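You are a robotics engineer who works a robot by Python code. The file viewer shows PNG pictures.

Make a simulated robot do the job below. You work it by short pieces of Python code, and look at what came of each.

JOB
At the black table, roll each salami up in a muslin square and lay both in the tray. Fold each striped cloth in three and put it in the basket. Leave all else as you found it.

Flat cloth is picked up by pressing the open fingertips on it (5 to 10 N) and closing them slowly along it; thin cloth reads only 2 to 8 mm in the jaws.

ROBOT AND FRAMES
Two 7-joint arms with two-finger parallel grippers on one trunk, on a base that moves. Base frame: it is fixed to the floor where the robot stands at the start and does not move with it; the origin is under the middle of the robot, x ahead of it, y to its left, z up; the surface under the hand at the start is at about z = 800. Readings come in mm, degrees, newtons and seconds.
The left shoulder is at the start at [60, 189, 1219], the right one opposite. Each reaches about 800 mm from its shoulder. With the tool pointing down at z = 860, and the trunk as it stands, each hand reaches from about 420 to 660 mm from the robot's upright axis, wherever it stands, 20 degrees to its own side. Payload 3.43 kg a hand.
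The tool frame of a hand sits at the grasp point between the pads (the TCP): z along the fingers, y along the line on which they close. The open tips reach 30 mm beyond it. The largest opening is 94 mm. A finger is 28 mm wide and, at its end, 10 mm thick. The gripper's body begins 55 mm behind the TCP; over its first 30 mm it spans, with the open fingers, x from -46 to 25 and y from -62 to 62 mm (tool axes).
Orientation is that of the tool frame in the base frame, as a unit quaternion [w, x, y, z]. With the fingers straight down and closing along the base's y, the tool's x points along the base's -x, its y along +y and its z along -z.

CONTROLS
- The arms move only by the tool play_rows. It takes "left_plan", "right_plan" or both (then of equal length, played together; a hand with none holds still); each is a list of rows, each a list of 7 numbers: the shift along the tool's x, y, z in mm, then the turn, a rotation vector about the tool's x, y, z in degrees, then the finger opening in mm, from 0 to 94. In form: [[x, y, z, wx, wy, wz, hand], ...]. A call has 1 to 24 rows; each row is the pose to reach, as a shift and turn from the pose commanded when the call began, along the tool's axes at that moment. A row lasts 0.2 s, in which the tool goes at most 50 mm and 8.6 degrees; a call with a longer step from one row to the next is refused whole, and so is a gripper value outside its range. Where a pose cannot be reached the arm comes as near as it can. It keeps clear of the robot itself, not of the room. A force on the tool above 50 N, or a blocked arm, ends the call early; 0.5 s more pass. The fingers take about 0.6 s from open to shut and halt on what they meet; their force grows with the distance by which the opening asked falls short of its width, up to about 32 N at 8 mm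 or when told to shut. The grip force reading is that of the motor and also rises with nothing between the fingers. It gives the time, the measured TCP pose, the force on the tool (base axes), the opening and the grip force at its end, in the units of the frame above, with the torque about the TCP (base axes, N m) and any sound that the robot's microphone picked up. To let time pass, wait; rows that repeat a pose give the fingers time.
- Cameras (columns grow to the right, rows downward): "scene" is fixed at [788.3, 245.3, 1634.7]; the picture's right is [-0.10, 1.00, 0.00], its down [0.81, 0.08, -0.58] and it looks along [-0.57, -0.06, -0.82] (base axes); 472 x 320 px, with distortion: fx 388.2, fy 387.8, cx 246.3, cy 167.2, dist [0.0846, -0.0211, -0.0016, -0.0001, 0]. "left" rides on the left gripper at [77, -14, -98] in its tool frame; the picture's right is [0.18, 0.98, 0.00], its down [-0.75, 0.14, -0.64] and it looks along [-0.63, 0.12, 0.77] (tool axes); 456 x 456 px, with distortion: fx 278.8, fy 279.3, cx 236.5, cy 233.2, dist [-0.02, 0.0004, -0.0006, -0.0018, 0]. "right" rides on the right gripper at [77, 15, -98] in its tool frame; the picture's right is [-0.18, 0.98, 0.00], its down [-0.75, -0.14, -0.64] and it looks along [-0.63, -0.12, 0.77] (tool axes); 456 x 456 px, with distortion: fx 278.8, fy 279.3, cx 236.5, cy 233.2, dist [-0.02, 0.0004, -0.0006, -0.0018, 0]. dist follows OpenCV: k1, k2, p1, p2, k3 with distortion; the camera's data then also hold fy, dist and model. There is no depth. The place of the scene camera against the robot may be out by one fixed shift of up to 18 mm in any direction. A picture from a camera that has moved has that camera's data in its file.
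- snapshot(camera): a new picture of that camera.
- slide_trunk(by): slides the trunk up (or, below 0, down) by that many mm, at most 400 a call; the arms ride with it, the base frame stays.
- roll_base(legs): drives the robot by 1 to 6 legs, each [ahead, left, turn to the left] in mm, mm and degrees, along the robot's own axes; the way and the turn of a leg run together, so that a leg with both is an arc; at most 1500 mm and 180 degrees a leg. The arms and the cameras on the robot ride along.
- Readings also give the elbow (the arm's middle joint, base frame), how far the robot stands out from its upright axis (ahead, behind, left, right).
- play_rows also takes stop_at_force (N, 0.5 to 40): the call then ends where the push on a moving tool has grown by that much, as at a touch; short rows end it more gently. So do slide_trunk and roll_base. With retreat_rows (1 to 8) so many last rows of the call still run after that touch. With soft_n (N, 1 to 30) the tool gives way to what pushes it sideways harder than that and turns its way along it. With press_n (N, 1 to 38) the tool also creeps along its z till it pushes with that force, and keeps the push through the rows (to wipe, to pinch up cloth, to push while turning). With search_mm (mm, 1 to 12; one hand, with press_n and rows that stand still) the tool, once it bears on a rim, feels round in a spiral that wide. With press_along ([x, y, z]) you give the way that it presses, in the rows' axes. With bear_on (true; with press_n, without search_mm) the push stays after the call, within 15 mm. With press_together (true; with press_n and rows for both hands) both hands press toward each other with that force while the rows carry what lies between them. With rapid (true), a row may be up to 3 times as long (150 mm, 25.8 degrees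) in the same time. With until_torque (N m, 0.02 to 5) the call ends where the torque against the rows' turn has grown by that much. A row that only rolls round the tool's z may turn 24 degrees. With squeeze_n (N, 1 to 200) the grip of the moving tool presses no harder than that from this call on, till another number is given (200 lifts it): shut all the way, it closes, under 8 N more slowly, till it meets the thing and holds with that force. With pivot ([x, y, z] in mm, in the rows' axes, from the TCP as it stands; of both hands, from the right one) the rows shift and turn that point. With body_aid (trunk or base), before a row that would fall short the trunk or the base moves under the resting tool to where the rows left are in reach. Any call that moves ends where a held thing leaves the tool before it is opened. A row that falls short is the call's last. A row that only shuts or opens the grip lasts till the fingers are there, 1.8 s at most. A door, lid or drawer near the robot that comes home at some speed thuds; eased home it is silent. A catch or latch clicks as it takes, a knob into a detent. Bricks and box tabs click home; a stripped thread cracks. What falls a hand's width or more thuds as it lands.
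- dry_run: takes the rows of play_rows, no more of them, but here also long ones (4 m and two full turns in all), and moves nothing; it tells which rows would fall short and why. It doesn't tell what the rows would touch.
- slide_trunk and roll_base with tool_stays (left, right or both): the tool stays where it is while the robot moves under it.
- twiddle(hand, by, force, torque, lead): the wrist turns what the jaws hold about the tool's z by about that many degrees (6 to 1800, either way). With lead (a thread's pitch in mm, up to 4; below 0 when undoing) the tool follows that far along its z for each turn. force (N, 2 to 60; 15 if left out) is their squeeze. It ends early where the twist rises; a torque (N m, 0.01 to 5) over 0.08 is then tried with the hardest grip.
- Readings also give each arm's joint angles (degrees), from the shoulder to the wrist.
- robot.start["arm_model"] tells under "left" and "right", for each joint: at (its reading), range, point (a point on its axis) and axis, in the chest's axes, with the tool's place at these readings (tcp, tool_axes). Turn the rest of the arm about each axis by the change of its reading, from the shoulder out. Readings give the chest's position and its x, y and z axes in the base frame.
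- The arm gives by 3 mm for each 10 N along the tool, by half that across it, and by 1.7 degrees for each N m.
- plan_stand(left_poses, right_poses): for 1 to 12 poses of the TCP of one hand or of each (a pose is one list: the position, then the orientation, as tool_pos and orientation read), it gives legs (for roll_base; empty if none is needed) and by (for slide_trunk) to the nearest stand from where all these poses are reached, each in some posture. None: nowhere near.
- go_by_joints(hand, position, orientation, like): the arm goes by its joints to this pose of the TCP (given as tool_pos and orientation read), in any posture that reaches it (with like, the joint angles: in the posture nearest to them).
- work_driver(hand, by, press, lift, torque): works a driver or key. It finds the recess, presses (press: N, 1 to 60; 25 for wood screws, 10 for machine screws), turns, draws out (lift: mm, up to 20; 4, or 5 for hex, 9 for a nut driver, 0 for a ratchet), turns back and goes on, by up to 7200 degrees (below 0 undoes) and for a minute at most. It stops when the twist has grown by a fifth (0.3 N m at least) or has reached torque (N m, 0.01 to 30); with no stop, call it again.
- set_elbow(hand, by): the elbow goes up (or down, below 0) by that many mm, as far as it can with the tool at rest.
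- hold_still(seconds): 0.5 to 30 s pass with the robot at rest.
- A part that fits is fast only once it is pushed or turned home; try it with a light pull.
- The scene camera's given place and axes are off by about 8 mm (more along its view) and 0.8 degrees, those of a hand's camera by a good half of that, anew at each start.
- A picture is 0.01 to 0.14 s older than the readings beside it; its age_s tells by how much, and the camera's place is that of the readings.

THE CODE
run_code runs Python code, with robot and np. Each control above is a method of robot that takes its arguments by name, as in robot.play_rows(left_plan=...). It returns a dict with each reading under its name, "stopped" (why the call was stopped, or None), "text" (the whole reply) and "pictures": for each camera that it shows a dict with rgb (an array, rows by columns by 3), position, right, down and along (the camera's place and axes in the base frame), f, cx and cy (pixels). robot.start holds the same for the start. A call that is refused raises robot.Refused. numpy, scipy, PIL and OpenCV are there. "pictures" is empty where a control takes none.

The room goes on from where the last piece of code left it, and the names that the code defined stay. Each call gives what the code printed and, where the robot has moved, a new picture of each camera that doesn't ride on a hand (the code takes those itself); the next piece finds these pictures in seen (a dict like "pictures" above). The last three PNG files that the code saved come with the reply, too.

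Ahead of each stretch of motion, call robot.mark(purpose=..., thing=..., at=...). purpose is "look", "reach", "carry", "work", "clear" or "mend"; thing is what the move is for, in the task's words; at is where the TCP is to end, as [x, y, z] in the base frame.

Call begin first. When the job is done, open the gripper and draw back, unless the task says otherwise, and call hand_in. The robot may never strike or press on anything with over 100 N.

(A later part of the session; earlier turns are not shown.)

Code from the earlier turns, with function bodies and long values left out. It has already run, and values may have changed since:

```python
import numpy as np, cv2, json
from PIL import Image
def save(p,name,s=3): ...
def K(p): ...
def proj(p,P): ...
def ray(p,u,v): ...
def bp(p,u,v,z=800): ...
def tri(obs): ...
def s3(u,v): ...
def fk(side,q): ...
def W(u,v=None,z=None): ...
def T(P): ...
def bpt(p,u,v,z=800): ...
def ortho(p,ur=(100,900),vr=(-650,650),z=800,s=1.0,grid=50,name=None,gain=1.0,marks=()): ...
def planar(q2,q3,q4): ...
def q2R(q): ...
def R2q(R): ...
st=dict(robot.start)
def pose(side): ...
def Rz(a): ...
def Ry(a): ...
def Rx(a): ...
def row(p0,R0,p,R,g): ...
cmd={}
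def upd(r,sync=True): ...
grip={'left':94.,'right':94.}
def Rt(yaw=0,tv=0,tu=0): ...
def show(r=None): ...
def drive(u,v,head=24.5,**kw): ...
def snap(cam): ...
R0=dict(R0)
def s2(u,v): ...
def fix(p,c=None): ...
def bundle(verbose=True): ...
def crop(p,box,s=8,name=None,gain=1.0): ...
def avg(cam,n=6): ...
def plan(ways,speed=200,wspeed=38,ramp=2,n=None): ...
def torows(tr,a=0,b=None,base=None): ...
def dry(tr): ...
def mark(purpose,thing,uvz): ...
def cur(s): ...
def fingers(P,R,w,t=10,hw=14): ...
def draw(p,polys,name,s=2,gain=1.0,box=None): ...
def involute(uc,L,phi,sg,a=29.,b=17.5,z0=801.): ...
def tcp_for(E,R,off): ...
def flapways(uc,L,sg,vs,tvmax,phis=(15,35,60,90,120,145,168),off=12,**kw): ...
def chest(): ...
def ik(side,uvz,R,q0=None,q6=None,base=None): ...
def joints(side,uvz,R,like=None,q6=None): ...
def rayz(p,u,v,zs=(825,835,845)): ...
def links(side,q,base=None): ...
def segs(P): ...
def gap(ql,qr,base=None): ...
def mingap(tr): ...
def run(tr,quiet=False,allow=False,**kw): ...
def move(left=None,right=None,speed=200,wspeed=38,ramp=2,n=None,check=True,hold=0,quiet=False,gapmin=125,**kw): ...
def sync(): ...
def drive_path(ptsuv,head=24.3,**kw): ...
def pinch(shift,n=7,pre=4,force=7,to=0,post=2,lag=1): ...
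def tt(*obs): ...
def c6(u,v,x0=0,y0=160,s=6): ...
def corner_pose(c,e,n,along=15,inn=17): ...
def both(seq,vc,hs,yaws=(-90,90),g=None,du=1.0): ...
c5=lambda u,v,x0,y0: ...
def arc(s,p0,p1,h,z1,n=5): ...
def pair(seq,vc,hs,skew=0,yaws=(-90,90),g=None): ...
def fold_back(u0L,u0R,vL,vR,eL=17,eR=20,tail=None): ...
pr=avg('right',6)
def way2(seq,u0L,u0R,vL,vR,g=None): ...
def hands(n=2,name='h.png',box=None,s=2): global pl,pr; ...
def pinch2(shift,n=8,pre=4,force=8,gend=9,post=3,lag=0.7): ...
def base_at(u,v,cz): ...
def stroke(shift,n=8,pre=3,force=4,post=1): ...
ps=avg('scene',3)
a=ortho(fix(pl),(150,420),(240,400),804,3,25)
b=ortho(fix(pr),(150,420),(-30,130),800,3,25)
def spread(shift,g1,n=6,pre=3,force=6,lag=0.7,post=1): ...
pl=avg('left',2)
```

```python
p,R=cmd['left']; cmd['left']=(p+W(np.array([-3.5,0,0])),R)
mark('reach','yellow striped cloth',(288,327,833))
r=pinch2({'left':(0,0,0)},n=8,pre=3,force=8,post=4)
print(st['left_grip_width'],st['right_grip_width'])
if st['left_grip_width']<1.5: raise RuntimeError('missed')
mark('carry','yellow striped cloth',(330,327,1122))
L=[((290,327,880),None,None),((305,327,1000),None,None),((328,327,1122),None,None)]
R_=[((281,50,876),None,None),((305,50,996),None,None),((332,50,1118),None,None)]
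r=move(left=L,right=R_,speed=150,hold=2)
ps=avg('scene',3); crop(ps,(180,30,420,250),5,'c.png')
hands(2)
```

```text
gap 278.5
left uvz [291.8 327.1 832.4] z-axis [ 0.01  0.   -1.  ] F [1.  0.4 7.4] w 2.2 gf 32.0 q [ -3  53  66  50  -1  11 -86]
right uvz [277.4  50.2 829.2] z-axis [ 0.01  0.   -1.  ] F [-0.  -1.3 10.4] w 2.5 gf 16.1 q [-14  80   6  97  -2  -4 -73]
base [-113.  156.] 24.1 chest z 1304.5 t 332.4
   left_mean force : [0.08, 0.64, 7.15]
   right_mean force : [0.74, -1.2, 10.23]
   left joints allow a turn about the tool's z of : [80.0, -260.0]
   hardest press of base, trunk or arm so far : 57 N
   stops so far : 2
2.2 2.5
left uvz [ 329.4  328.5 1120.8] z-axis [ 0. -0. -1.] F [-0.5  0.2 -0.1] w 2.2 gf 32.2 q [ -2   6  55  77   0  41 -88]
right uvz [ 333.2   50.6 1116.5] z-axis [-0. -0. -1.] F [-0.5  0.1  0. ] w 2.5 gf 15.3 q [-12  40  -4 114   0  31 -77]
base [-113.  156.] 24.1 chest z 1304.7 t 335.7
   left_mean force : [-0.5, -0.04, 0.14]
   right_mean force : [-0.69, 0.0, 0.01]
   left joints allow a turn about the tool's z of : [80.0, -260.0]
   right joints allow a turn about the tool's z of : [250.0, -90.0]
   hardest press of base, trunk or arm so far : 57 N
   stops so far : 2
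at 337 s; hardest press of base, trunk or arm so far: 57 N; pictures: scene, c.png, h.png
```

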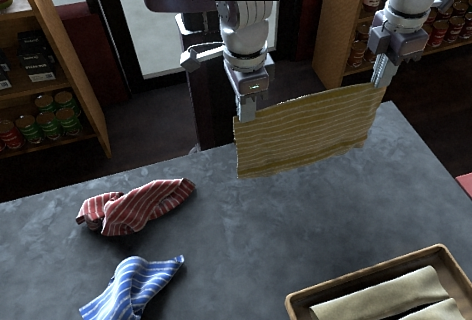

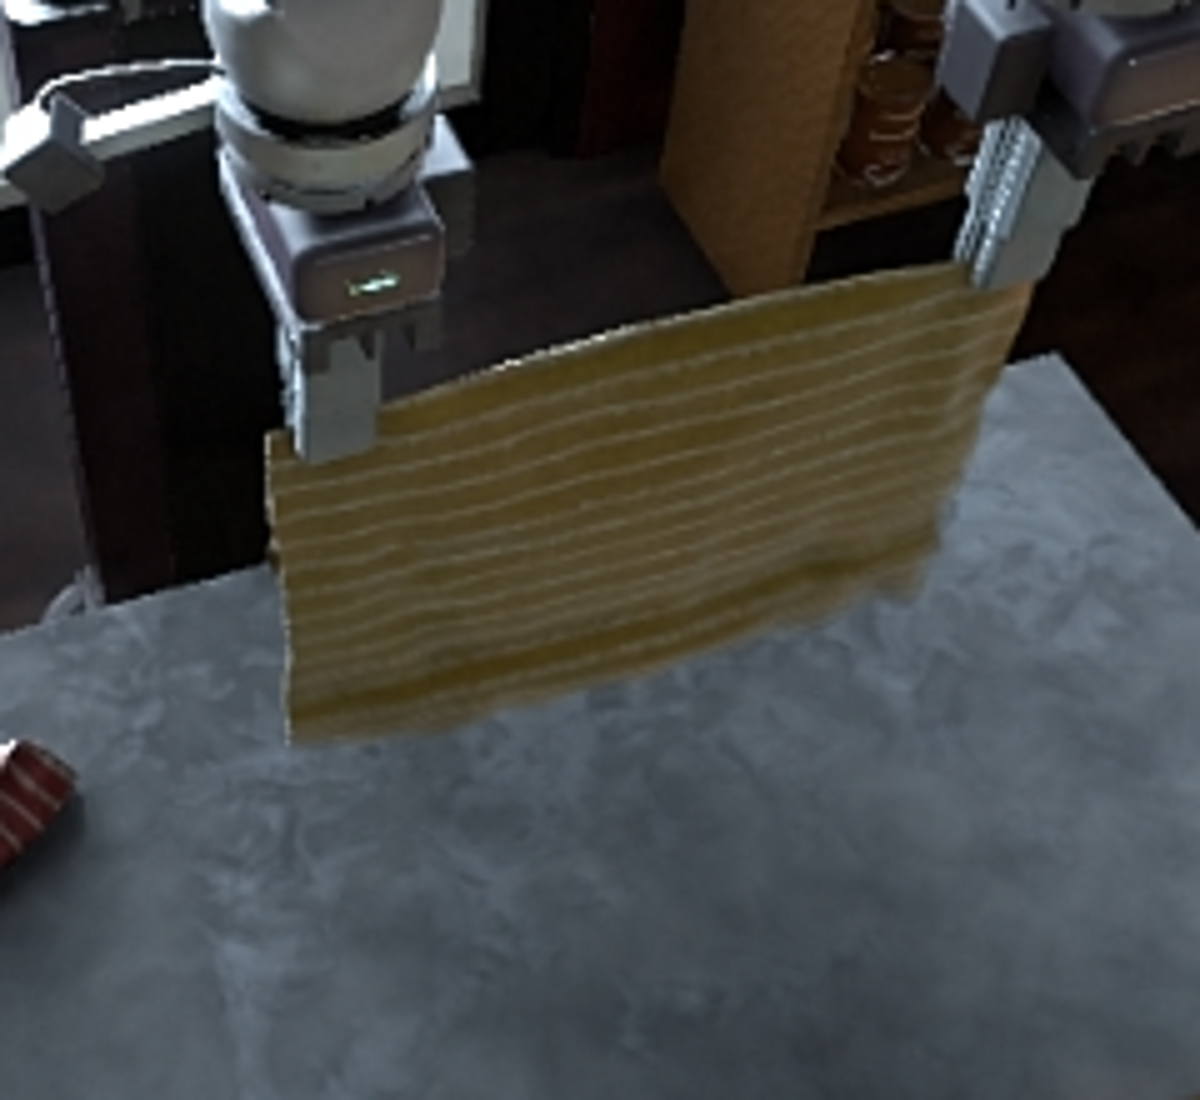

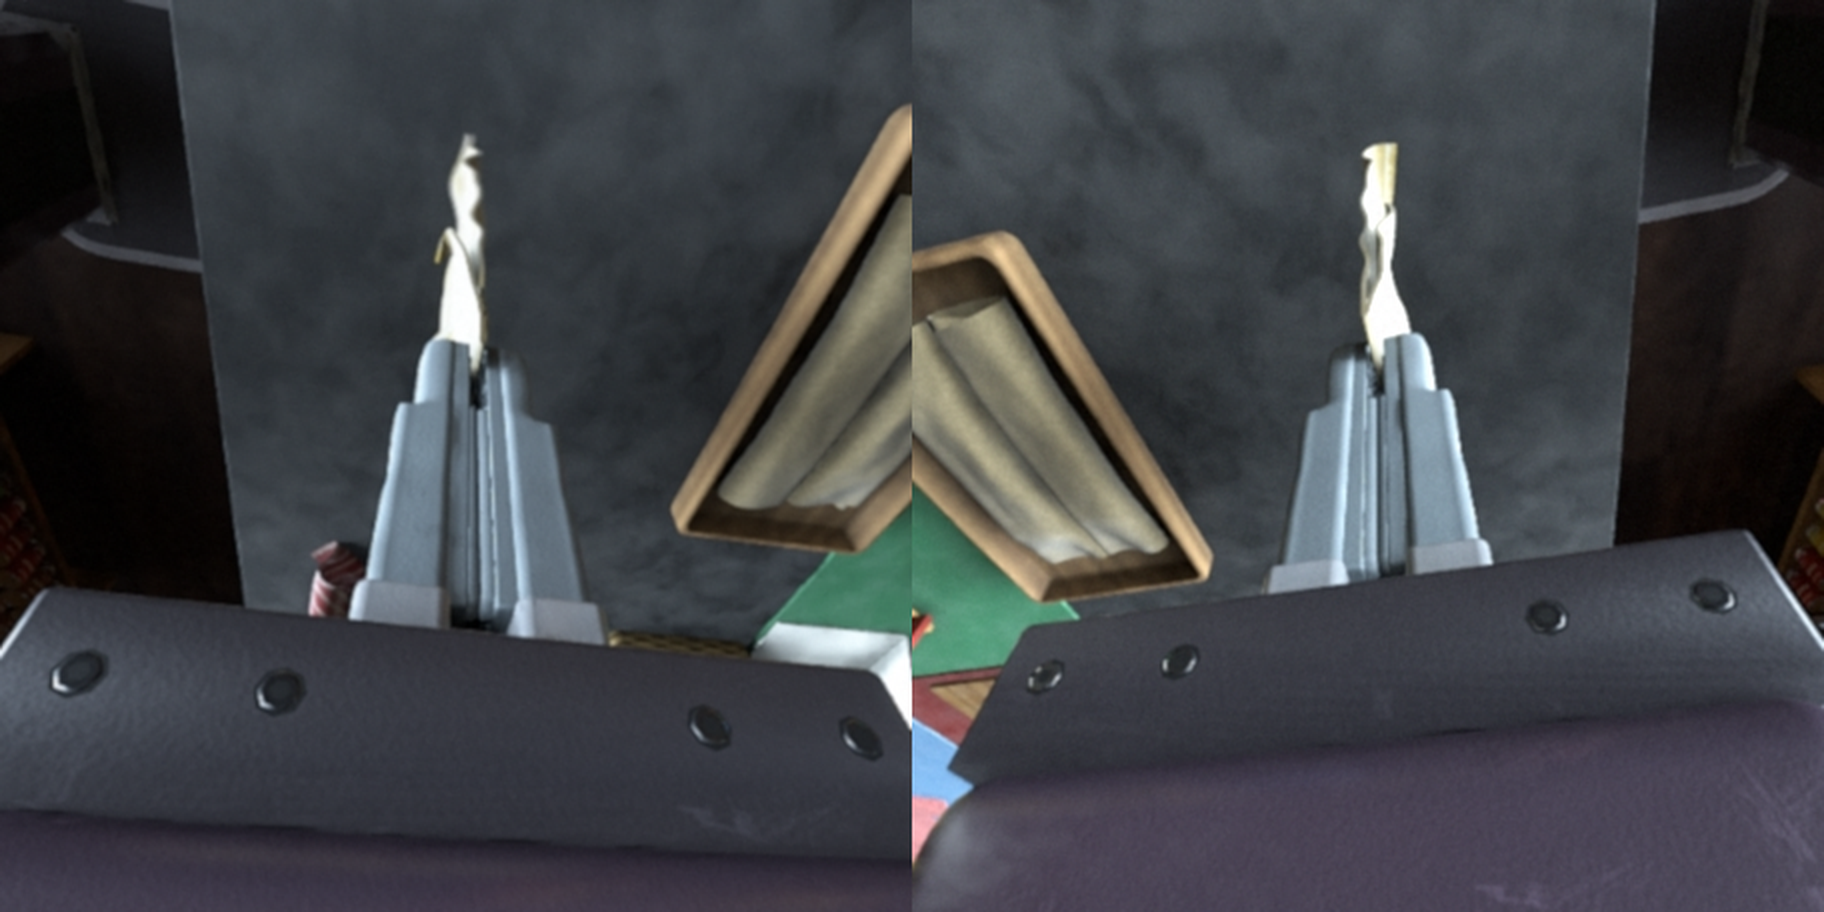

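```python
mark('carry','yellow striped cloth',(568,-110,1121))
r=drive(125,-280,head=24.1)
hands(3)
ps=avg('scene',3)
a=ortho(fix(pl),(380,900),(-650,50),850,1.2,50); b=ortho(fix(pr),(380,900),(-650,50),846,1.2,50)
Image.fromarray(np.hstack([a,b])).save('o_h.png')
```

```text
left uvz [ 570.3 -107.  1120.7] z-axis [ 0.  0. -1.] F [-0.1 -0.1  0. ] w 2.2 gf 31.9 q [ -2   6  55  77   0  41 -88]
right uvz [ 574.1 -385.3 1115.4] z-axis [-0.  0. -1.] F [-0.7  0.5  0.1] w 2.5 gf 15.6 q [-12  40  -4 114   0  31 -78]
base [ 131. -287.] 24.5 chest z 1304.3 t 340.5
   hardest press of base, trunk or arm so far : 57 N
   stops so far : 2
at 342 s; hardest press of base, trunk or arm so far: 57 N; pictures: scene, h.png, o_h.png
```

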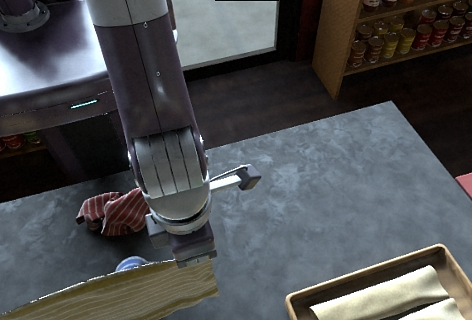

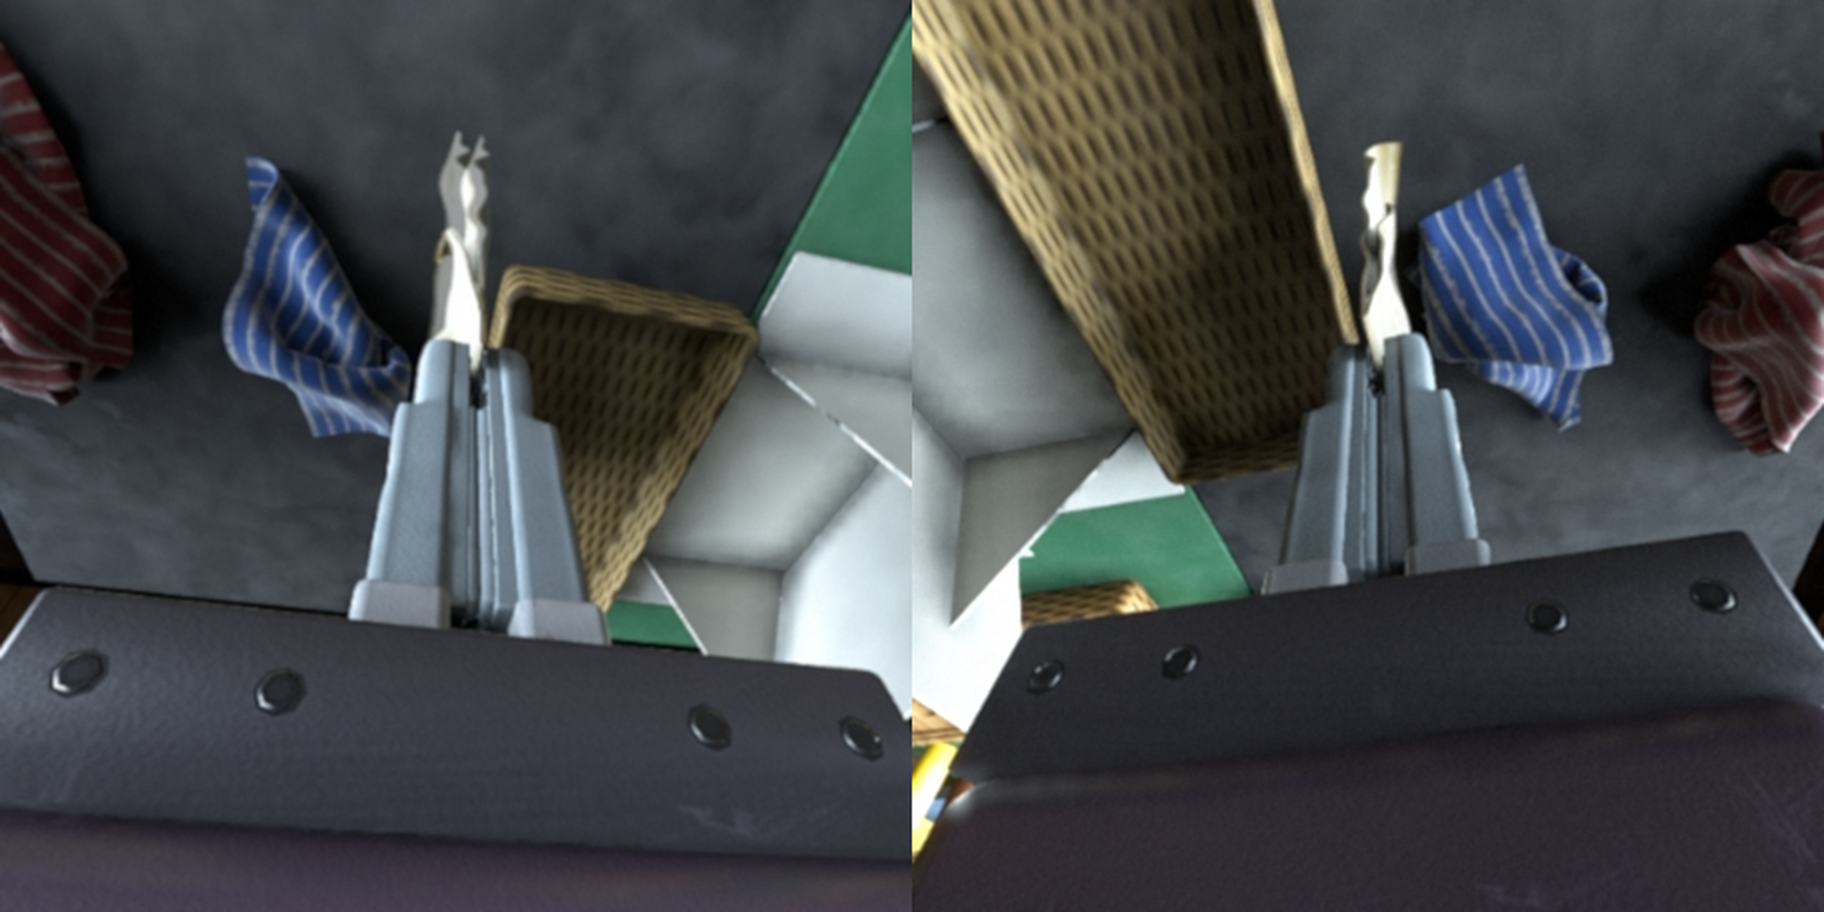

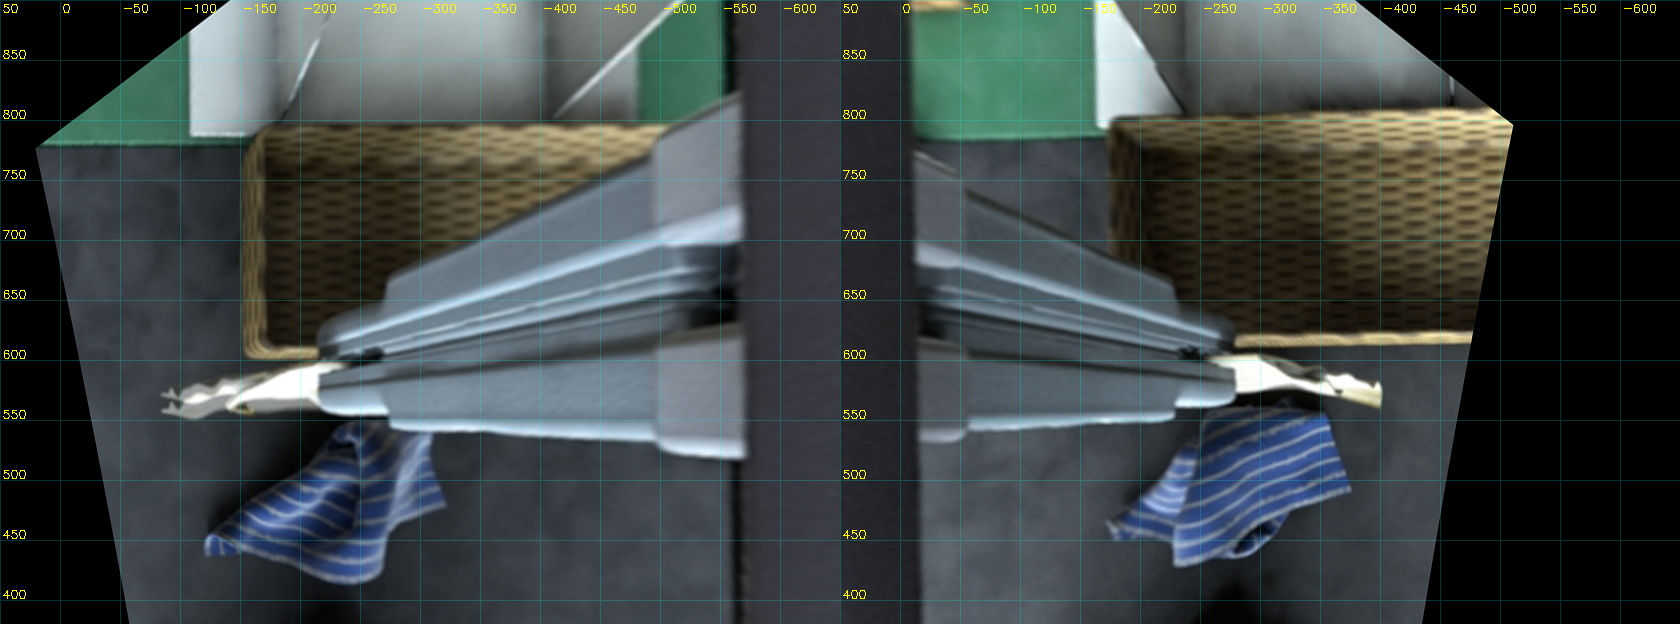

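```python
pl=avg('left',5);pr=avg('right',5)
VIEW1=(pl,pr)
a=crop(pl,(235,115,400,320),5,gain=1.6); b=crop(pr,(60,50,240,255),5,gain=1.6)
Image.fromarray(np.hstack([np.asarray(a),np.asarray(b)])).save('c.png')
print(T(pl['position']),T(pr['position']))
save(pl,'l.png',3);save(pr,'r.png',3)
```

```text
[ 554.55322366  -28.7419924  1218.8       ] [ 559.90476333 -461.97349059 1213.2       ]
at 342 s; hardest press of base, trunk or arm so far: 57 N; pictures: c.png, l.png, r.png
```

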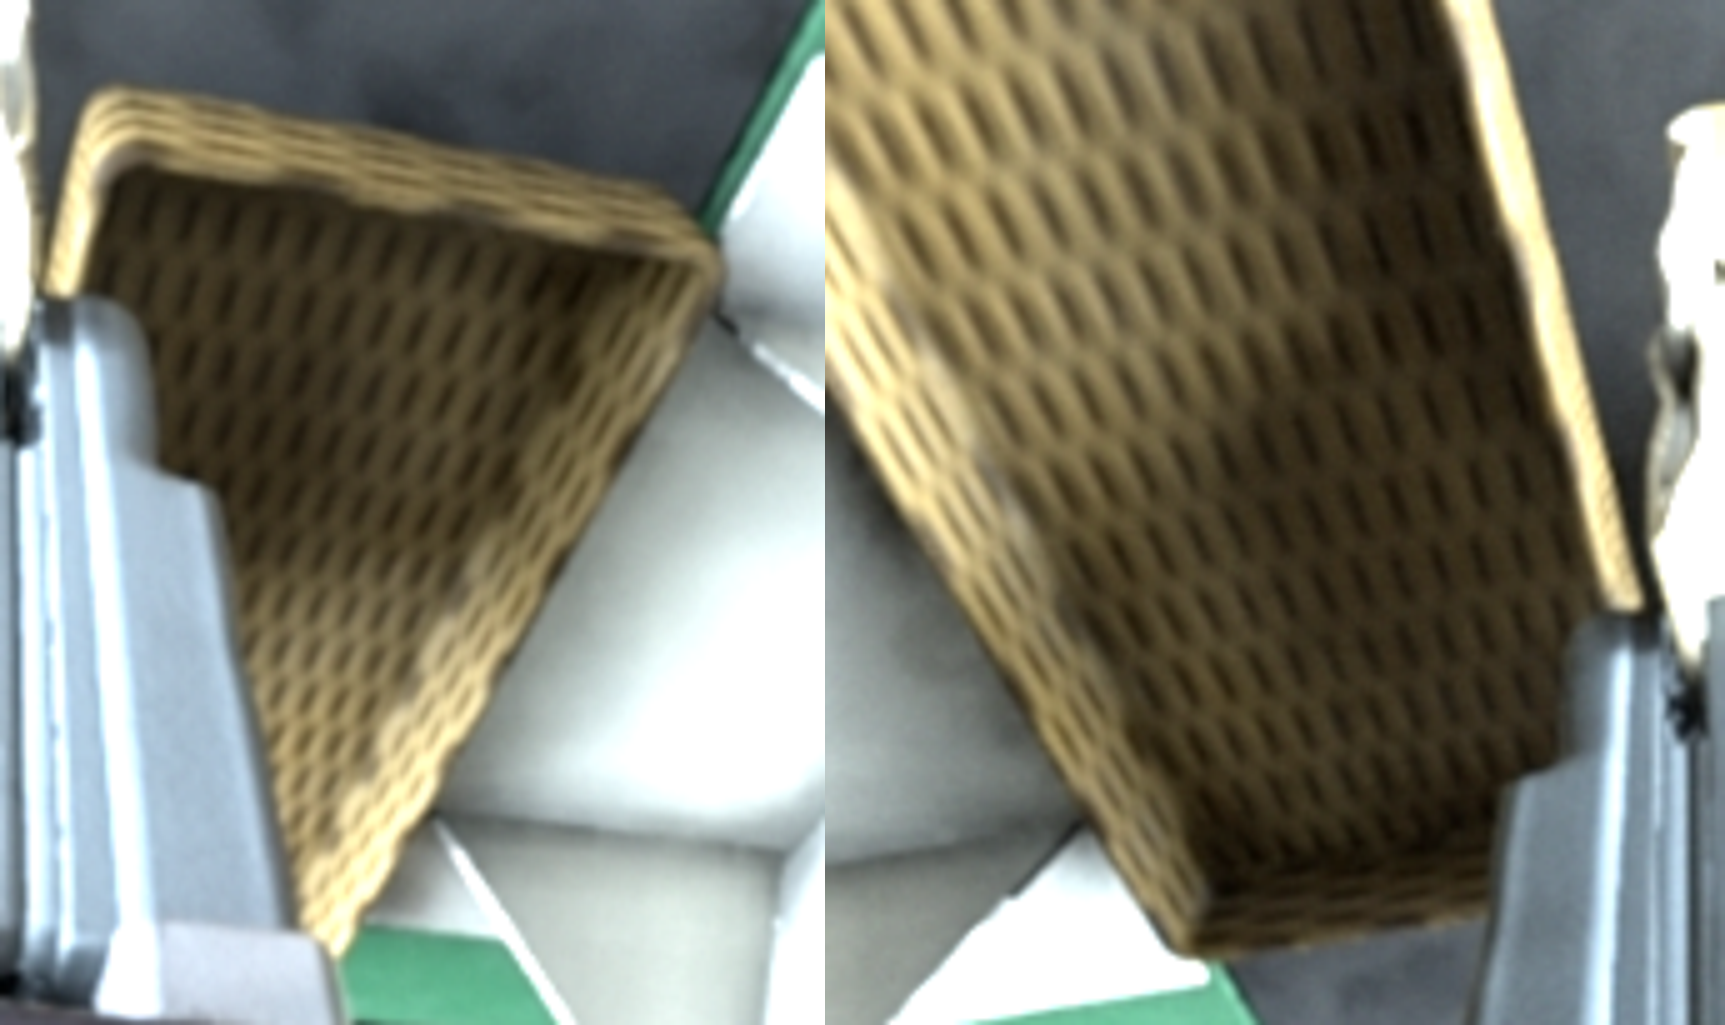

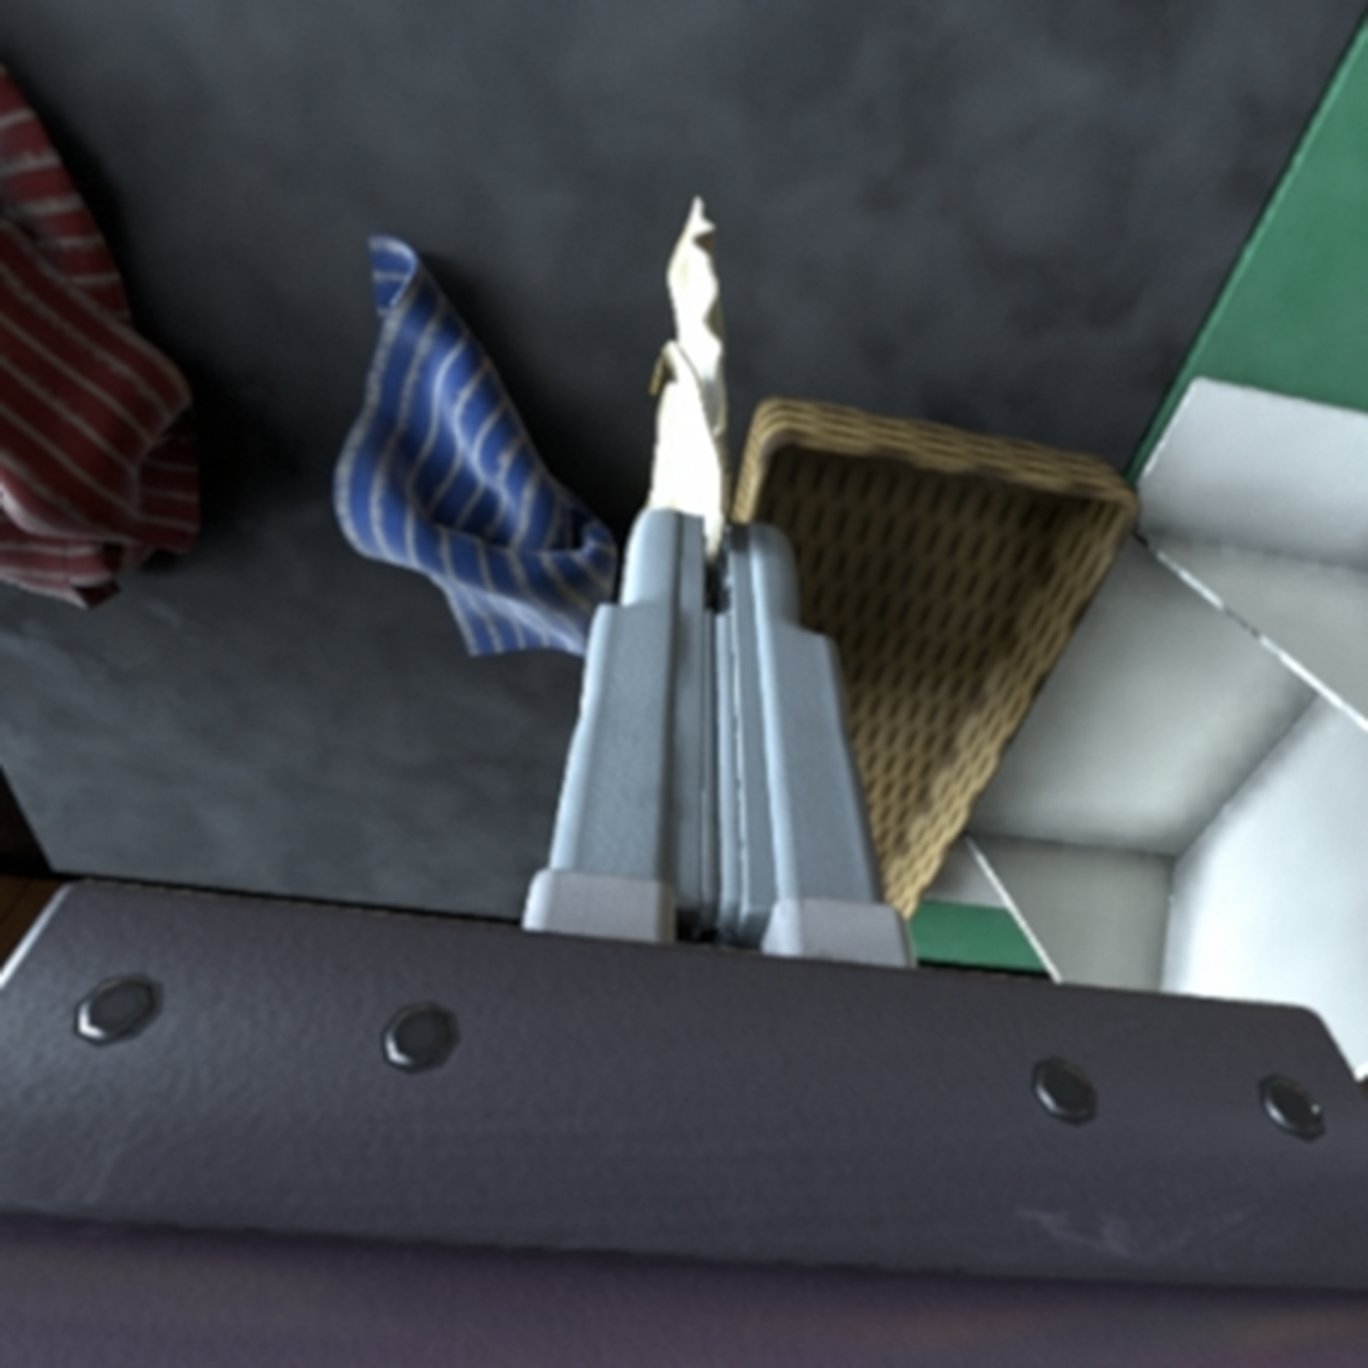

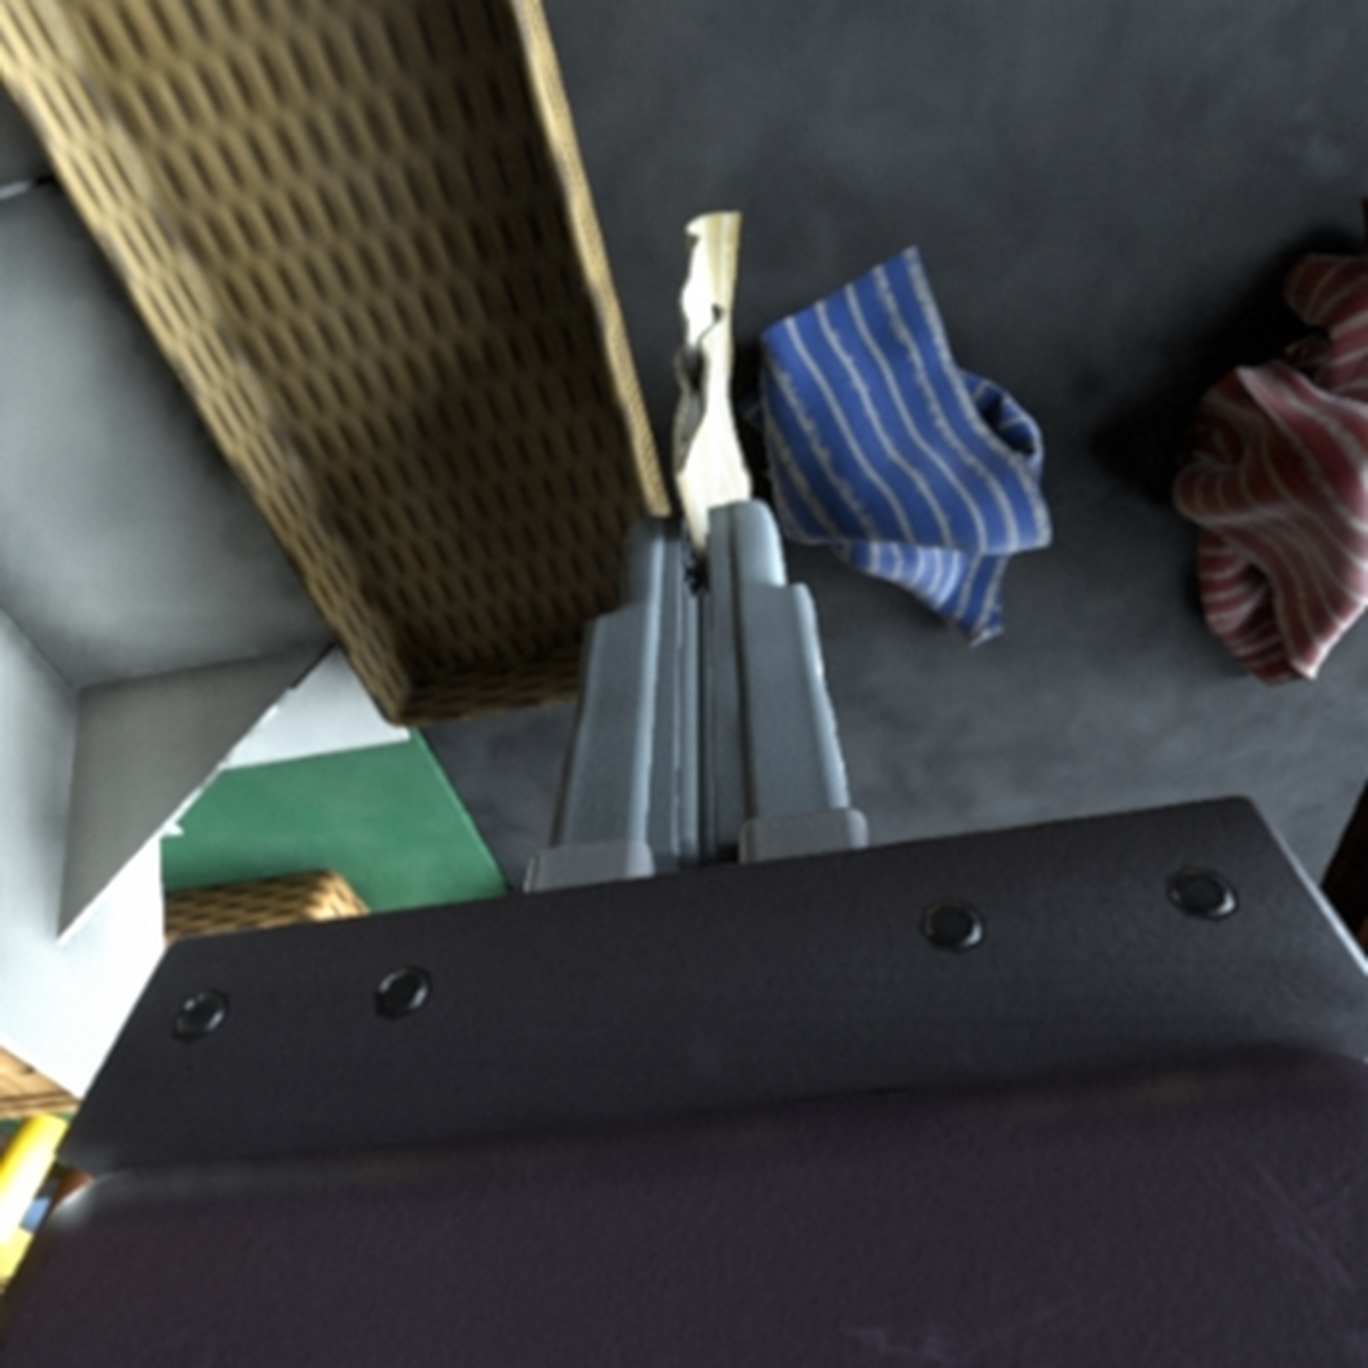

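```python
print('rim far-left',tt((pl,378.2,167),(pr,132,240.6)))
print('box floor back-left', tt((pl,*s3(1368,572)),(pr,*s3(78,688))))
print('flap bottom outer', tt((pl,*s3(1195,378)),(pr,*s3(410,738))))
print('B1',tt((pl,*s3(472,656)),(pr,*s3(916,246))))
print('blue left tip',tt((pl,*s3(370,237)),(pr,*s3(1000,632))))
def ray(p,u,v):
    p=fix(p); a=bpt(p,u,v,800); o=T(p['position']); return o,(a-o)/np.linalg.norm(a-o)
def rayu(p,u,v,uu): o,d=ray(p,u,v); return np.round(o+d*(uu-o[0])/d[0],1)
def rayv(p,u,v,vv): o,d=ray(p,u,v); return np.round(o+d*(vv-o[1])/d[1],1)
for nm,p,px in(('R edge0',pr,(330,645)),('R edge top',pr,(60,940)),('R flap top',pr,(160,835)),('R back top',pr,(0,610)),('R white low',pr,(85,1095)),('L edge0',pl,(1137,535)),('L edge1',pl,(1368,725)),('L r-edge0',pl,(968,838)),('L r-edge1',pl,(1058,980)),('L back',pl,(1175,858))):
    print(nm,[rayu(p,*s3(*px),uu).tolist() for uu in(800,830,860)],rayz(p,*s3(*px),(802,)))
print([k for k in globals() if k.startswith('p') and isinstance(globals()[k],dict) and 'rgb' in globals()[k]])
```

```text
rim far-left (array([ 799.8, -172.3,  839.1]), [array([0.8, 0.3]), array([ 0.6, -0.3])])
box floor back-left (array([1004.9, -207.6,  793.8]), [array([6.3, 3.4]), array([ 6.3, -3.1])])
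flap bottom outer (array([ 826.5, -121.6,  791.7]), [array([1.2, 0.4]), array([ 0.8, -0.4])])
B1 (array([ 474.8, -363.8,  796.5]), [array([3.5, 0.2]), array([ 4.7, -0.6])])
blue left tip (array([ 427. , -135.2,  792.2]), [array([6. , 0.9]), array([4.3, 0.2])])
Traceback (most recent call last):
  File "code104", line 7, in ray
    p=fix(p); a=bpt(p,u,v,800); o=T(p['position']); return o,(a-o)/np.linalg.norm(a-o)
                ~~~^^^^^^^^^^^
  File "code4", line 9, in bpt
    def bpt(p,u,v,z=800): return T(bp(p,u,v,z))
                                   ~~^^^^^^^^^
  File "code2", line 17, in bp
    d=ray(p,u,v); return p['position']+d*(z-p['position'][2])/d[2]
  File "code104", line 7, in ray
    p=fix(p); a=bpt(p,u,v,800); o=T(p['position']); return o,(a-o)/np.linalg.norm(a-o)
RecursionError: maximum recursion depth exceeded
at 342 s; hardest press of base, trunk or arm so far: 57 N; pictures: none, as the robot has not moved
```

```python
def ray(p,u,v):
    n=cv2.undistortPoints(np.array([[[u,v]]],float),K(p),np.asarray(p['dist'],float))[0,0]
    d=n[0]*p['right']+n[1]*p['down']+p['along']; return d/np.linalg.norm(d)
def tray_(p,u,v):
    p=fix(p); return T(p['position']),T(ray(p,u,v))
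def rayu(p,u,v,uu): o,d=tray_(p,u,v); return np.round(o+d*(uu-o[0])/d[0],1)
def rayv(p,u,v,vv): o,d=tray_(p,u,v); return np.round(o+d*(vv-o[1])/d[1],1)
for nm,p,px in(('R edge0',pr,(330,645)),('R edge top',pr,(60,940)),('R flap top',pr,(160,835)),('R back top',pr,(0,610)),('R white low',pr,(85,1095)),('L edge0',pl,(1137,535)),('L edge1',pl,(1368,725)),('L r-edge0',pl,(968,838)),('L r-edge1',pl,(1058,980)),('L back',pl,(1175,858))):
    print(nm,[rayu(p,*s3(*px),uu).tolist() for uu in(800,830,860)],rayz(p,*s3(*px),(802,)))
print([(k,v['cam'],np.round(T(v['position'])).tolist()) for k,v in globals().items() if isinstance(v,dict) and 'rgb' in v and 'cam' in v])
save(R0,'r0.png',3)
```

```text
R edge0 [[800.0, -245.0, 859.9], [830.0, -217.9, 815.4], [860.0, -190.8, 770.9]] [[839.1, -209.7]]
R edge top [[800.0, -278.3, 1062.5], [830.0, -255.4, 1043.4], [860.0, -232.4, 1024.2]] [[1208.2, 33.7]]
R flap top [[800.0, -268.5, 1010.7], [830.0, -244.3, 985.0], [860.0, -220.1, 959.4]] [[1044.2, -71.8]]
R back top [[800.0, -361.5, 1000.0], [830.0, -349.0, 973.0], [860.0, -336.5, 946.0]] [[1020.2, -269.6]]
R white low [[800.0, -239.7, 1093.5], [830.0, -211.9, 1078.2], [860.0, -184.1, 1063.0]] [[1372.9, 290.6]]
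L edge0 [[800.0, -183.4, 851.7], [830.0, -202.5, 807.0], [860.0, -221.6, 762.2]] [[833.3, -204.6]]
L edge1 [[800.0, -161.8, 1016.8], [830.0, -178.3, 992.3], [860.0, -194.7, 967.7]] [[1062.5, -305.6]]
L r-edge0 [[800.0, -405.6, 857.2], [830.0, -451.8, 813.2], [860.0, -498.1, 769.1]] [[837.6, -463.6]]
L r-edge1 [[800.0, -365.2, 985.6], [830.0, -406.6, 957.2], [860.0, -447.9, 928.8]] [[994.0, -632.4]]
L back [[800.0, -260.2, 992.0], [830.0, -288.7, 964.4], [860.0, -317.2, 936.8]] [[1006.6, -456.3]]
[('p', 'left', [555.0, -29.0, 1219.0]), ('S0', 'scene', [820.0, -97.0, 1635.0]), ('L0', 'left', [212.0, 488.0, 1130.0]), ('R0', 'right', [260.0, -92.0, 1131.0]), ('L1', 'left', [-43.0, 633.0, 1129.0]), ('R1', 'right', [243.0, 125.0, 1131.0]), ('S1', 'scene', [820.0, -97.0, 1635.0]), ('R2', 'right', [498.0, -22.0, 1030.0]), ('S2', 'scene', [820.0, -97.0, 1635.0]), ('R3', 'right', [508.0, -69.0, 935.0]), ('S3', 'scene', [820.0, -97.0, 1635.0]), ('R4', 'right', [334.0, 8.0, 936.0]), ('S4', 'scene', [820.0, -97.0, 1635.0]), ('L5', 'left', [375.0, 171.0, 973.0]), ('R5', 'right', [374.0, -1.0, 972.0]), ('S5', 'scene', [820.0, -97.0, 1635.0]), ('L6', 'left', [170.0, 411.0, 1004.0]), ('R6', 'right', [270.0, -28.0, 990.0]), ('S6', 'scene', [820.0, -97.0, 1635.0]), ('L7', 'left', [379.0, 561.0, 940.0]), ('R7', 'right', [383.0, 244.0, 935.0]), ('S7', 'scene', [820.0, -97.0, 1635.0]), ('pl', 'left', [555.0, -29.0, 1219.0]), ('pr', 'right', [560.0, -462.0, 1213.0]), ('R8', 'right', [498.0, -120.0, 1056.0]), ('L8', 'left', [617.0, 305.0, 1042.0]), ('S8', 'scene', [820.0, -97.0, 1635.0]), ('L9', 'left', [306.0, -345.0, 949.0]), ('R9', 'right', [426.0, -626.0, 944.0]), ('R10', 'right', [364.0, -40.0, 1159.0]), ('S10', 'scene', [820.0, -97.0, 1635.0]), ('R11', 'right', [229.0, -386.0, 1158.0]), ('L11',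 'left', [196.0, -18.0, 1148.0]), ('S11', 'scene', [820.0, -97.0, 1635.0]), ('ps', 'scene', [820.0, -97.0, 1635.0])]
at 342 s; hardest press of base, trunk or arm so far: 57 N; pictures: r0.png
```

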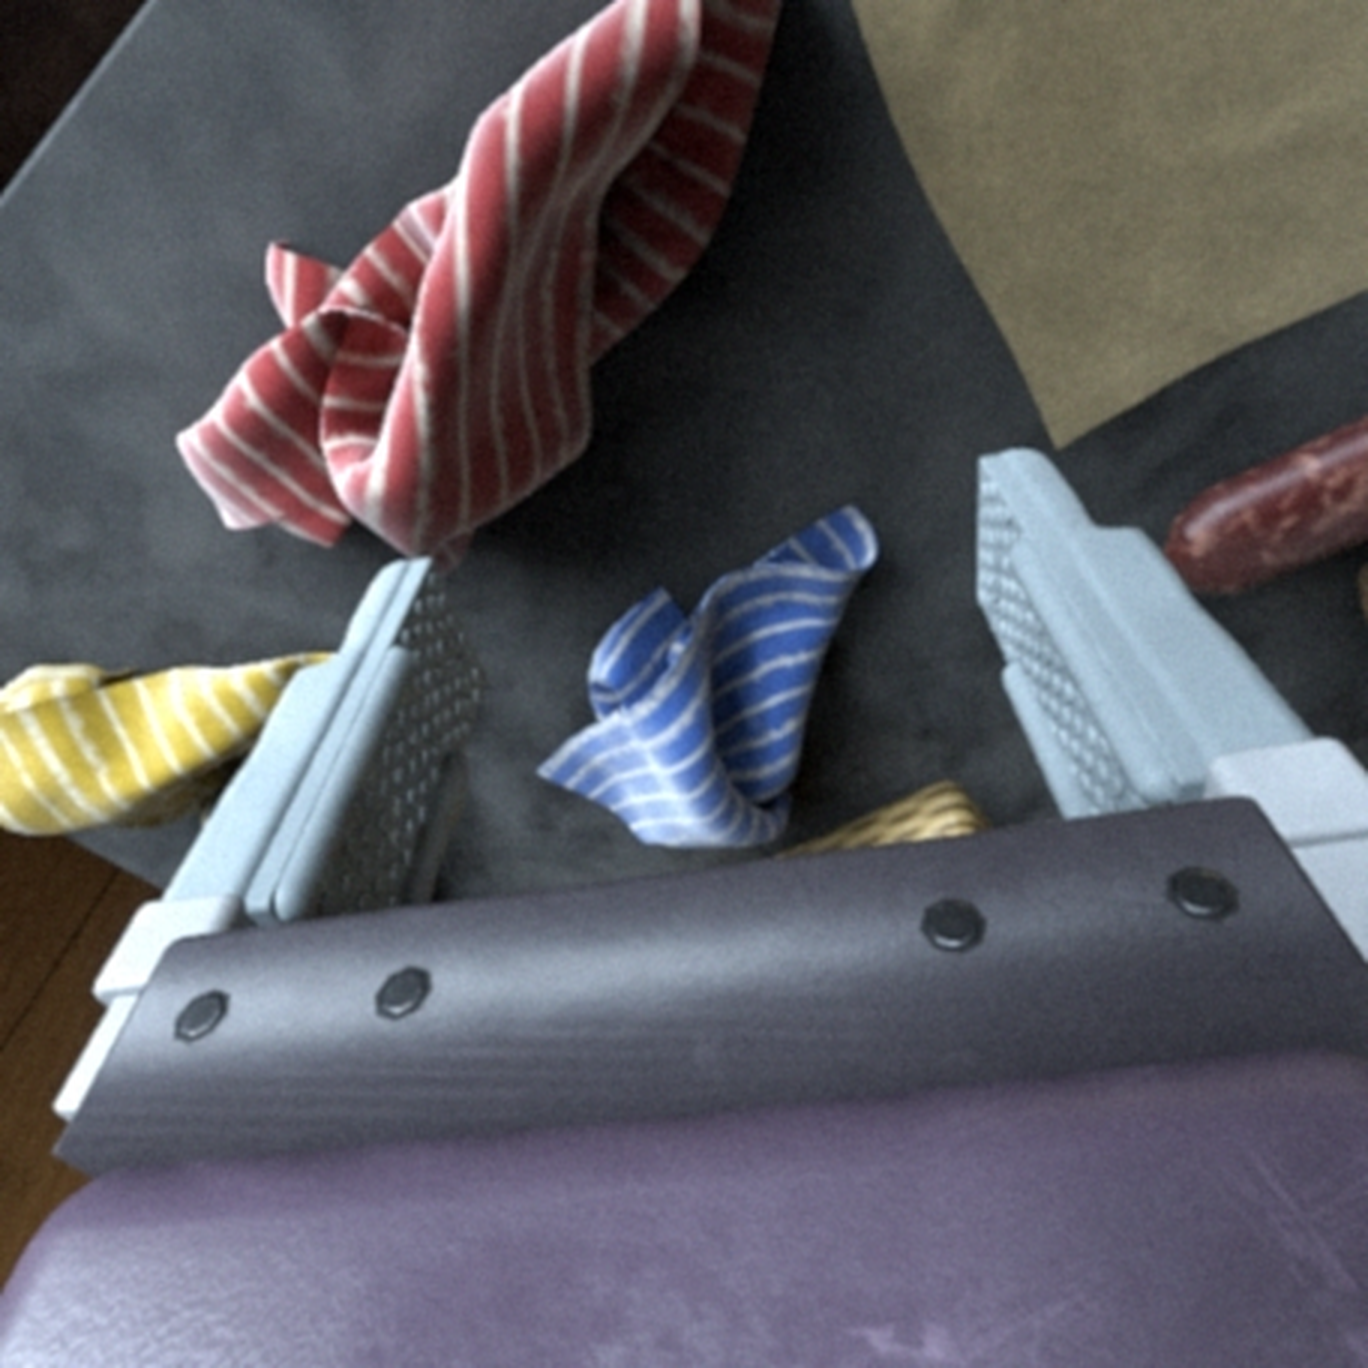

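```python
def way3(seq,u0L,u0R,vL,vR,zf=800):
    out=[]
    for u0,v,yw,dz in((u0L,vL,-90,2),(u0R,vR,90,-2)):
        w=[]
        for x in seq:
            R=Rt(yw,-x[2]); tip=np.array([u0+x[0],v,zf+x[1]+dz]); w.append((tuple(tip-30*T(R[:,2])),R,x[3] if len(x)>3 else None))
        out.append(w)
    return out
L,R_=way3([(0,262,10)],643,652,-221.5,-499,806)
mark('carry','yellow striped cloth',L[-1][0])
r=move(left=L,right=R_,speed=110,hold=2)
hands(3)
a=ortho(fix(pl),(560,860),(-400,-120),841,2.5,25,gain=1.3); b=ortho(fix(pr),(560,860),(-600,-320),837,2.5,25,gain=1.3)
Image.fromarray(np.hstack([a,b])).save('o_h.png')
```

```text
left uvz [ 637.2 -221.9 1099.9] z-axis [ 0.17 -0.   -0.99] F [-0.6  0.3  0.2] w 2.2 gf 31.7 q [-18  20  51  64  -5  35 -69]
right uvz [ 647.2 -498.4 1096.7] z-axis [ 0.18 -0.   -0.98] F [-0.8  0.8 -0.6] w 2.5 gf 15.8 q [  4  45  -3 106   2  22 -95]
base [ 131. -287.] 24.5 chest z 1304.3 t 345.1
   left_mean force : [-0.49, 0.2, 0.19]
   right_mean force : [-0.79, 0.31, -0.17]
   left joints allow a turn about the tool's z of : [100.0, -240.0]
   right joints allow a turn about the tool's z of : [260.0, -80.0]
   hardest press of base, trunk or arm so far : 57 N
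   stops so far : 2
at 346 s; hardest press of base, trunk or arm so far: 57 N; pictures: scene, h.png, o_h.png
```

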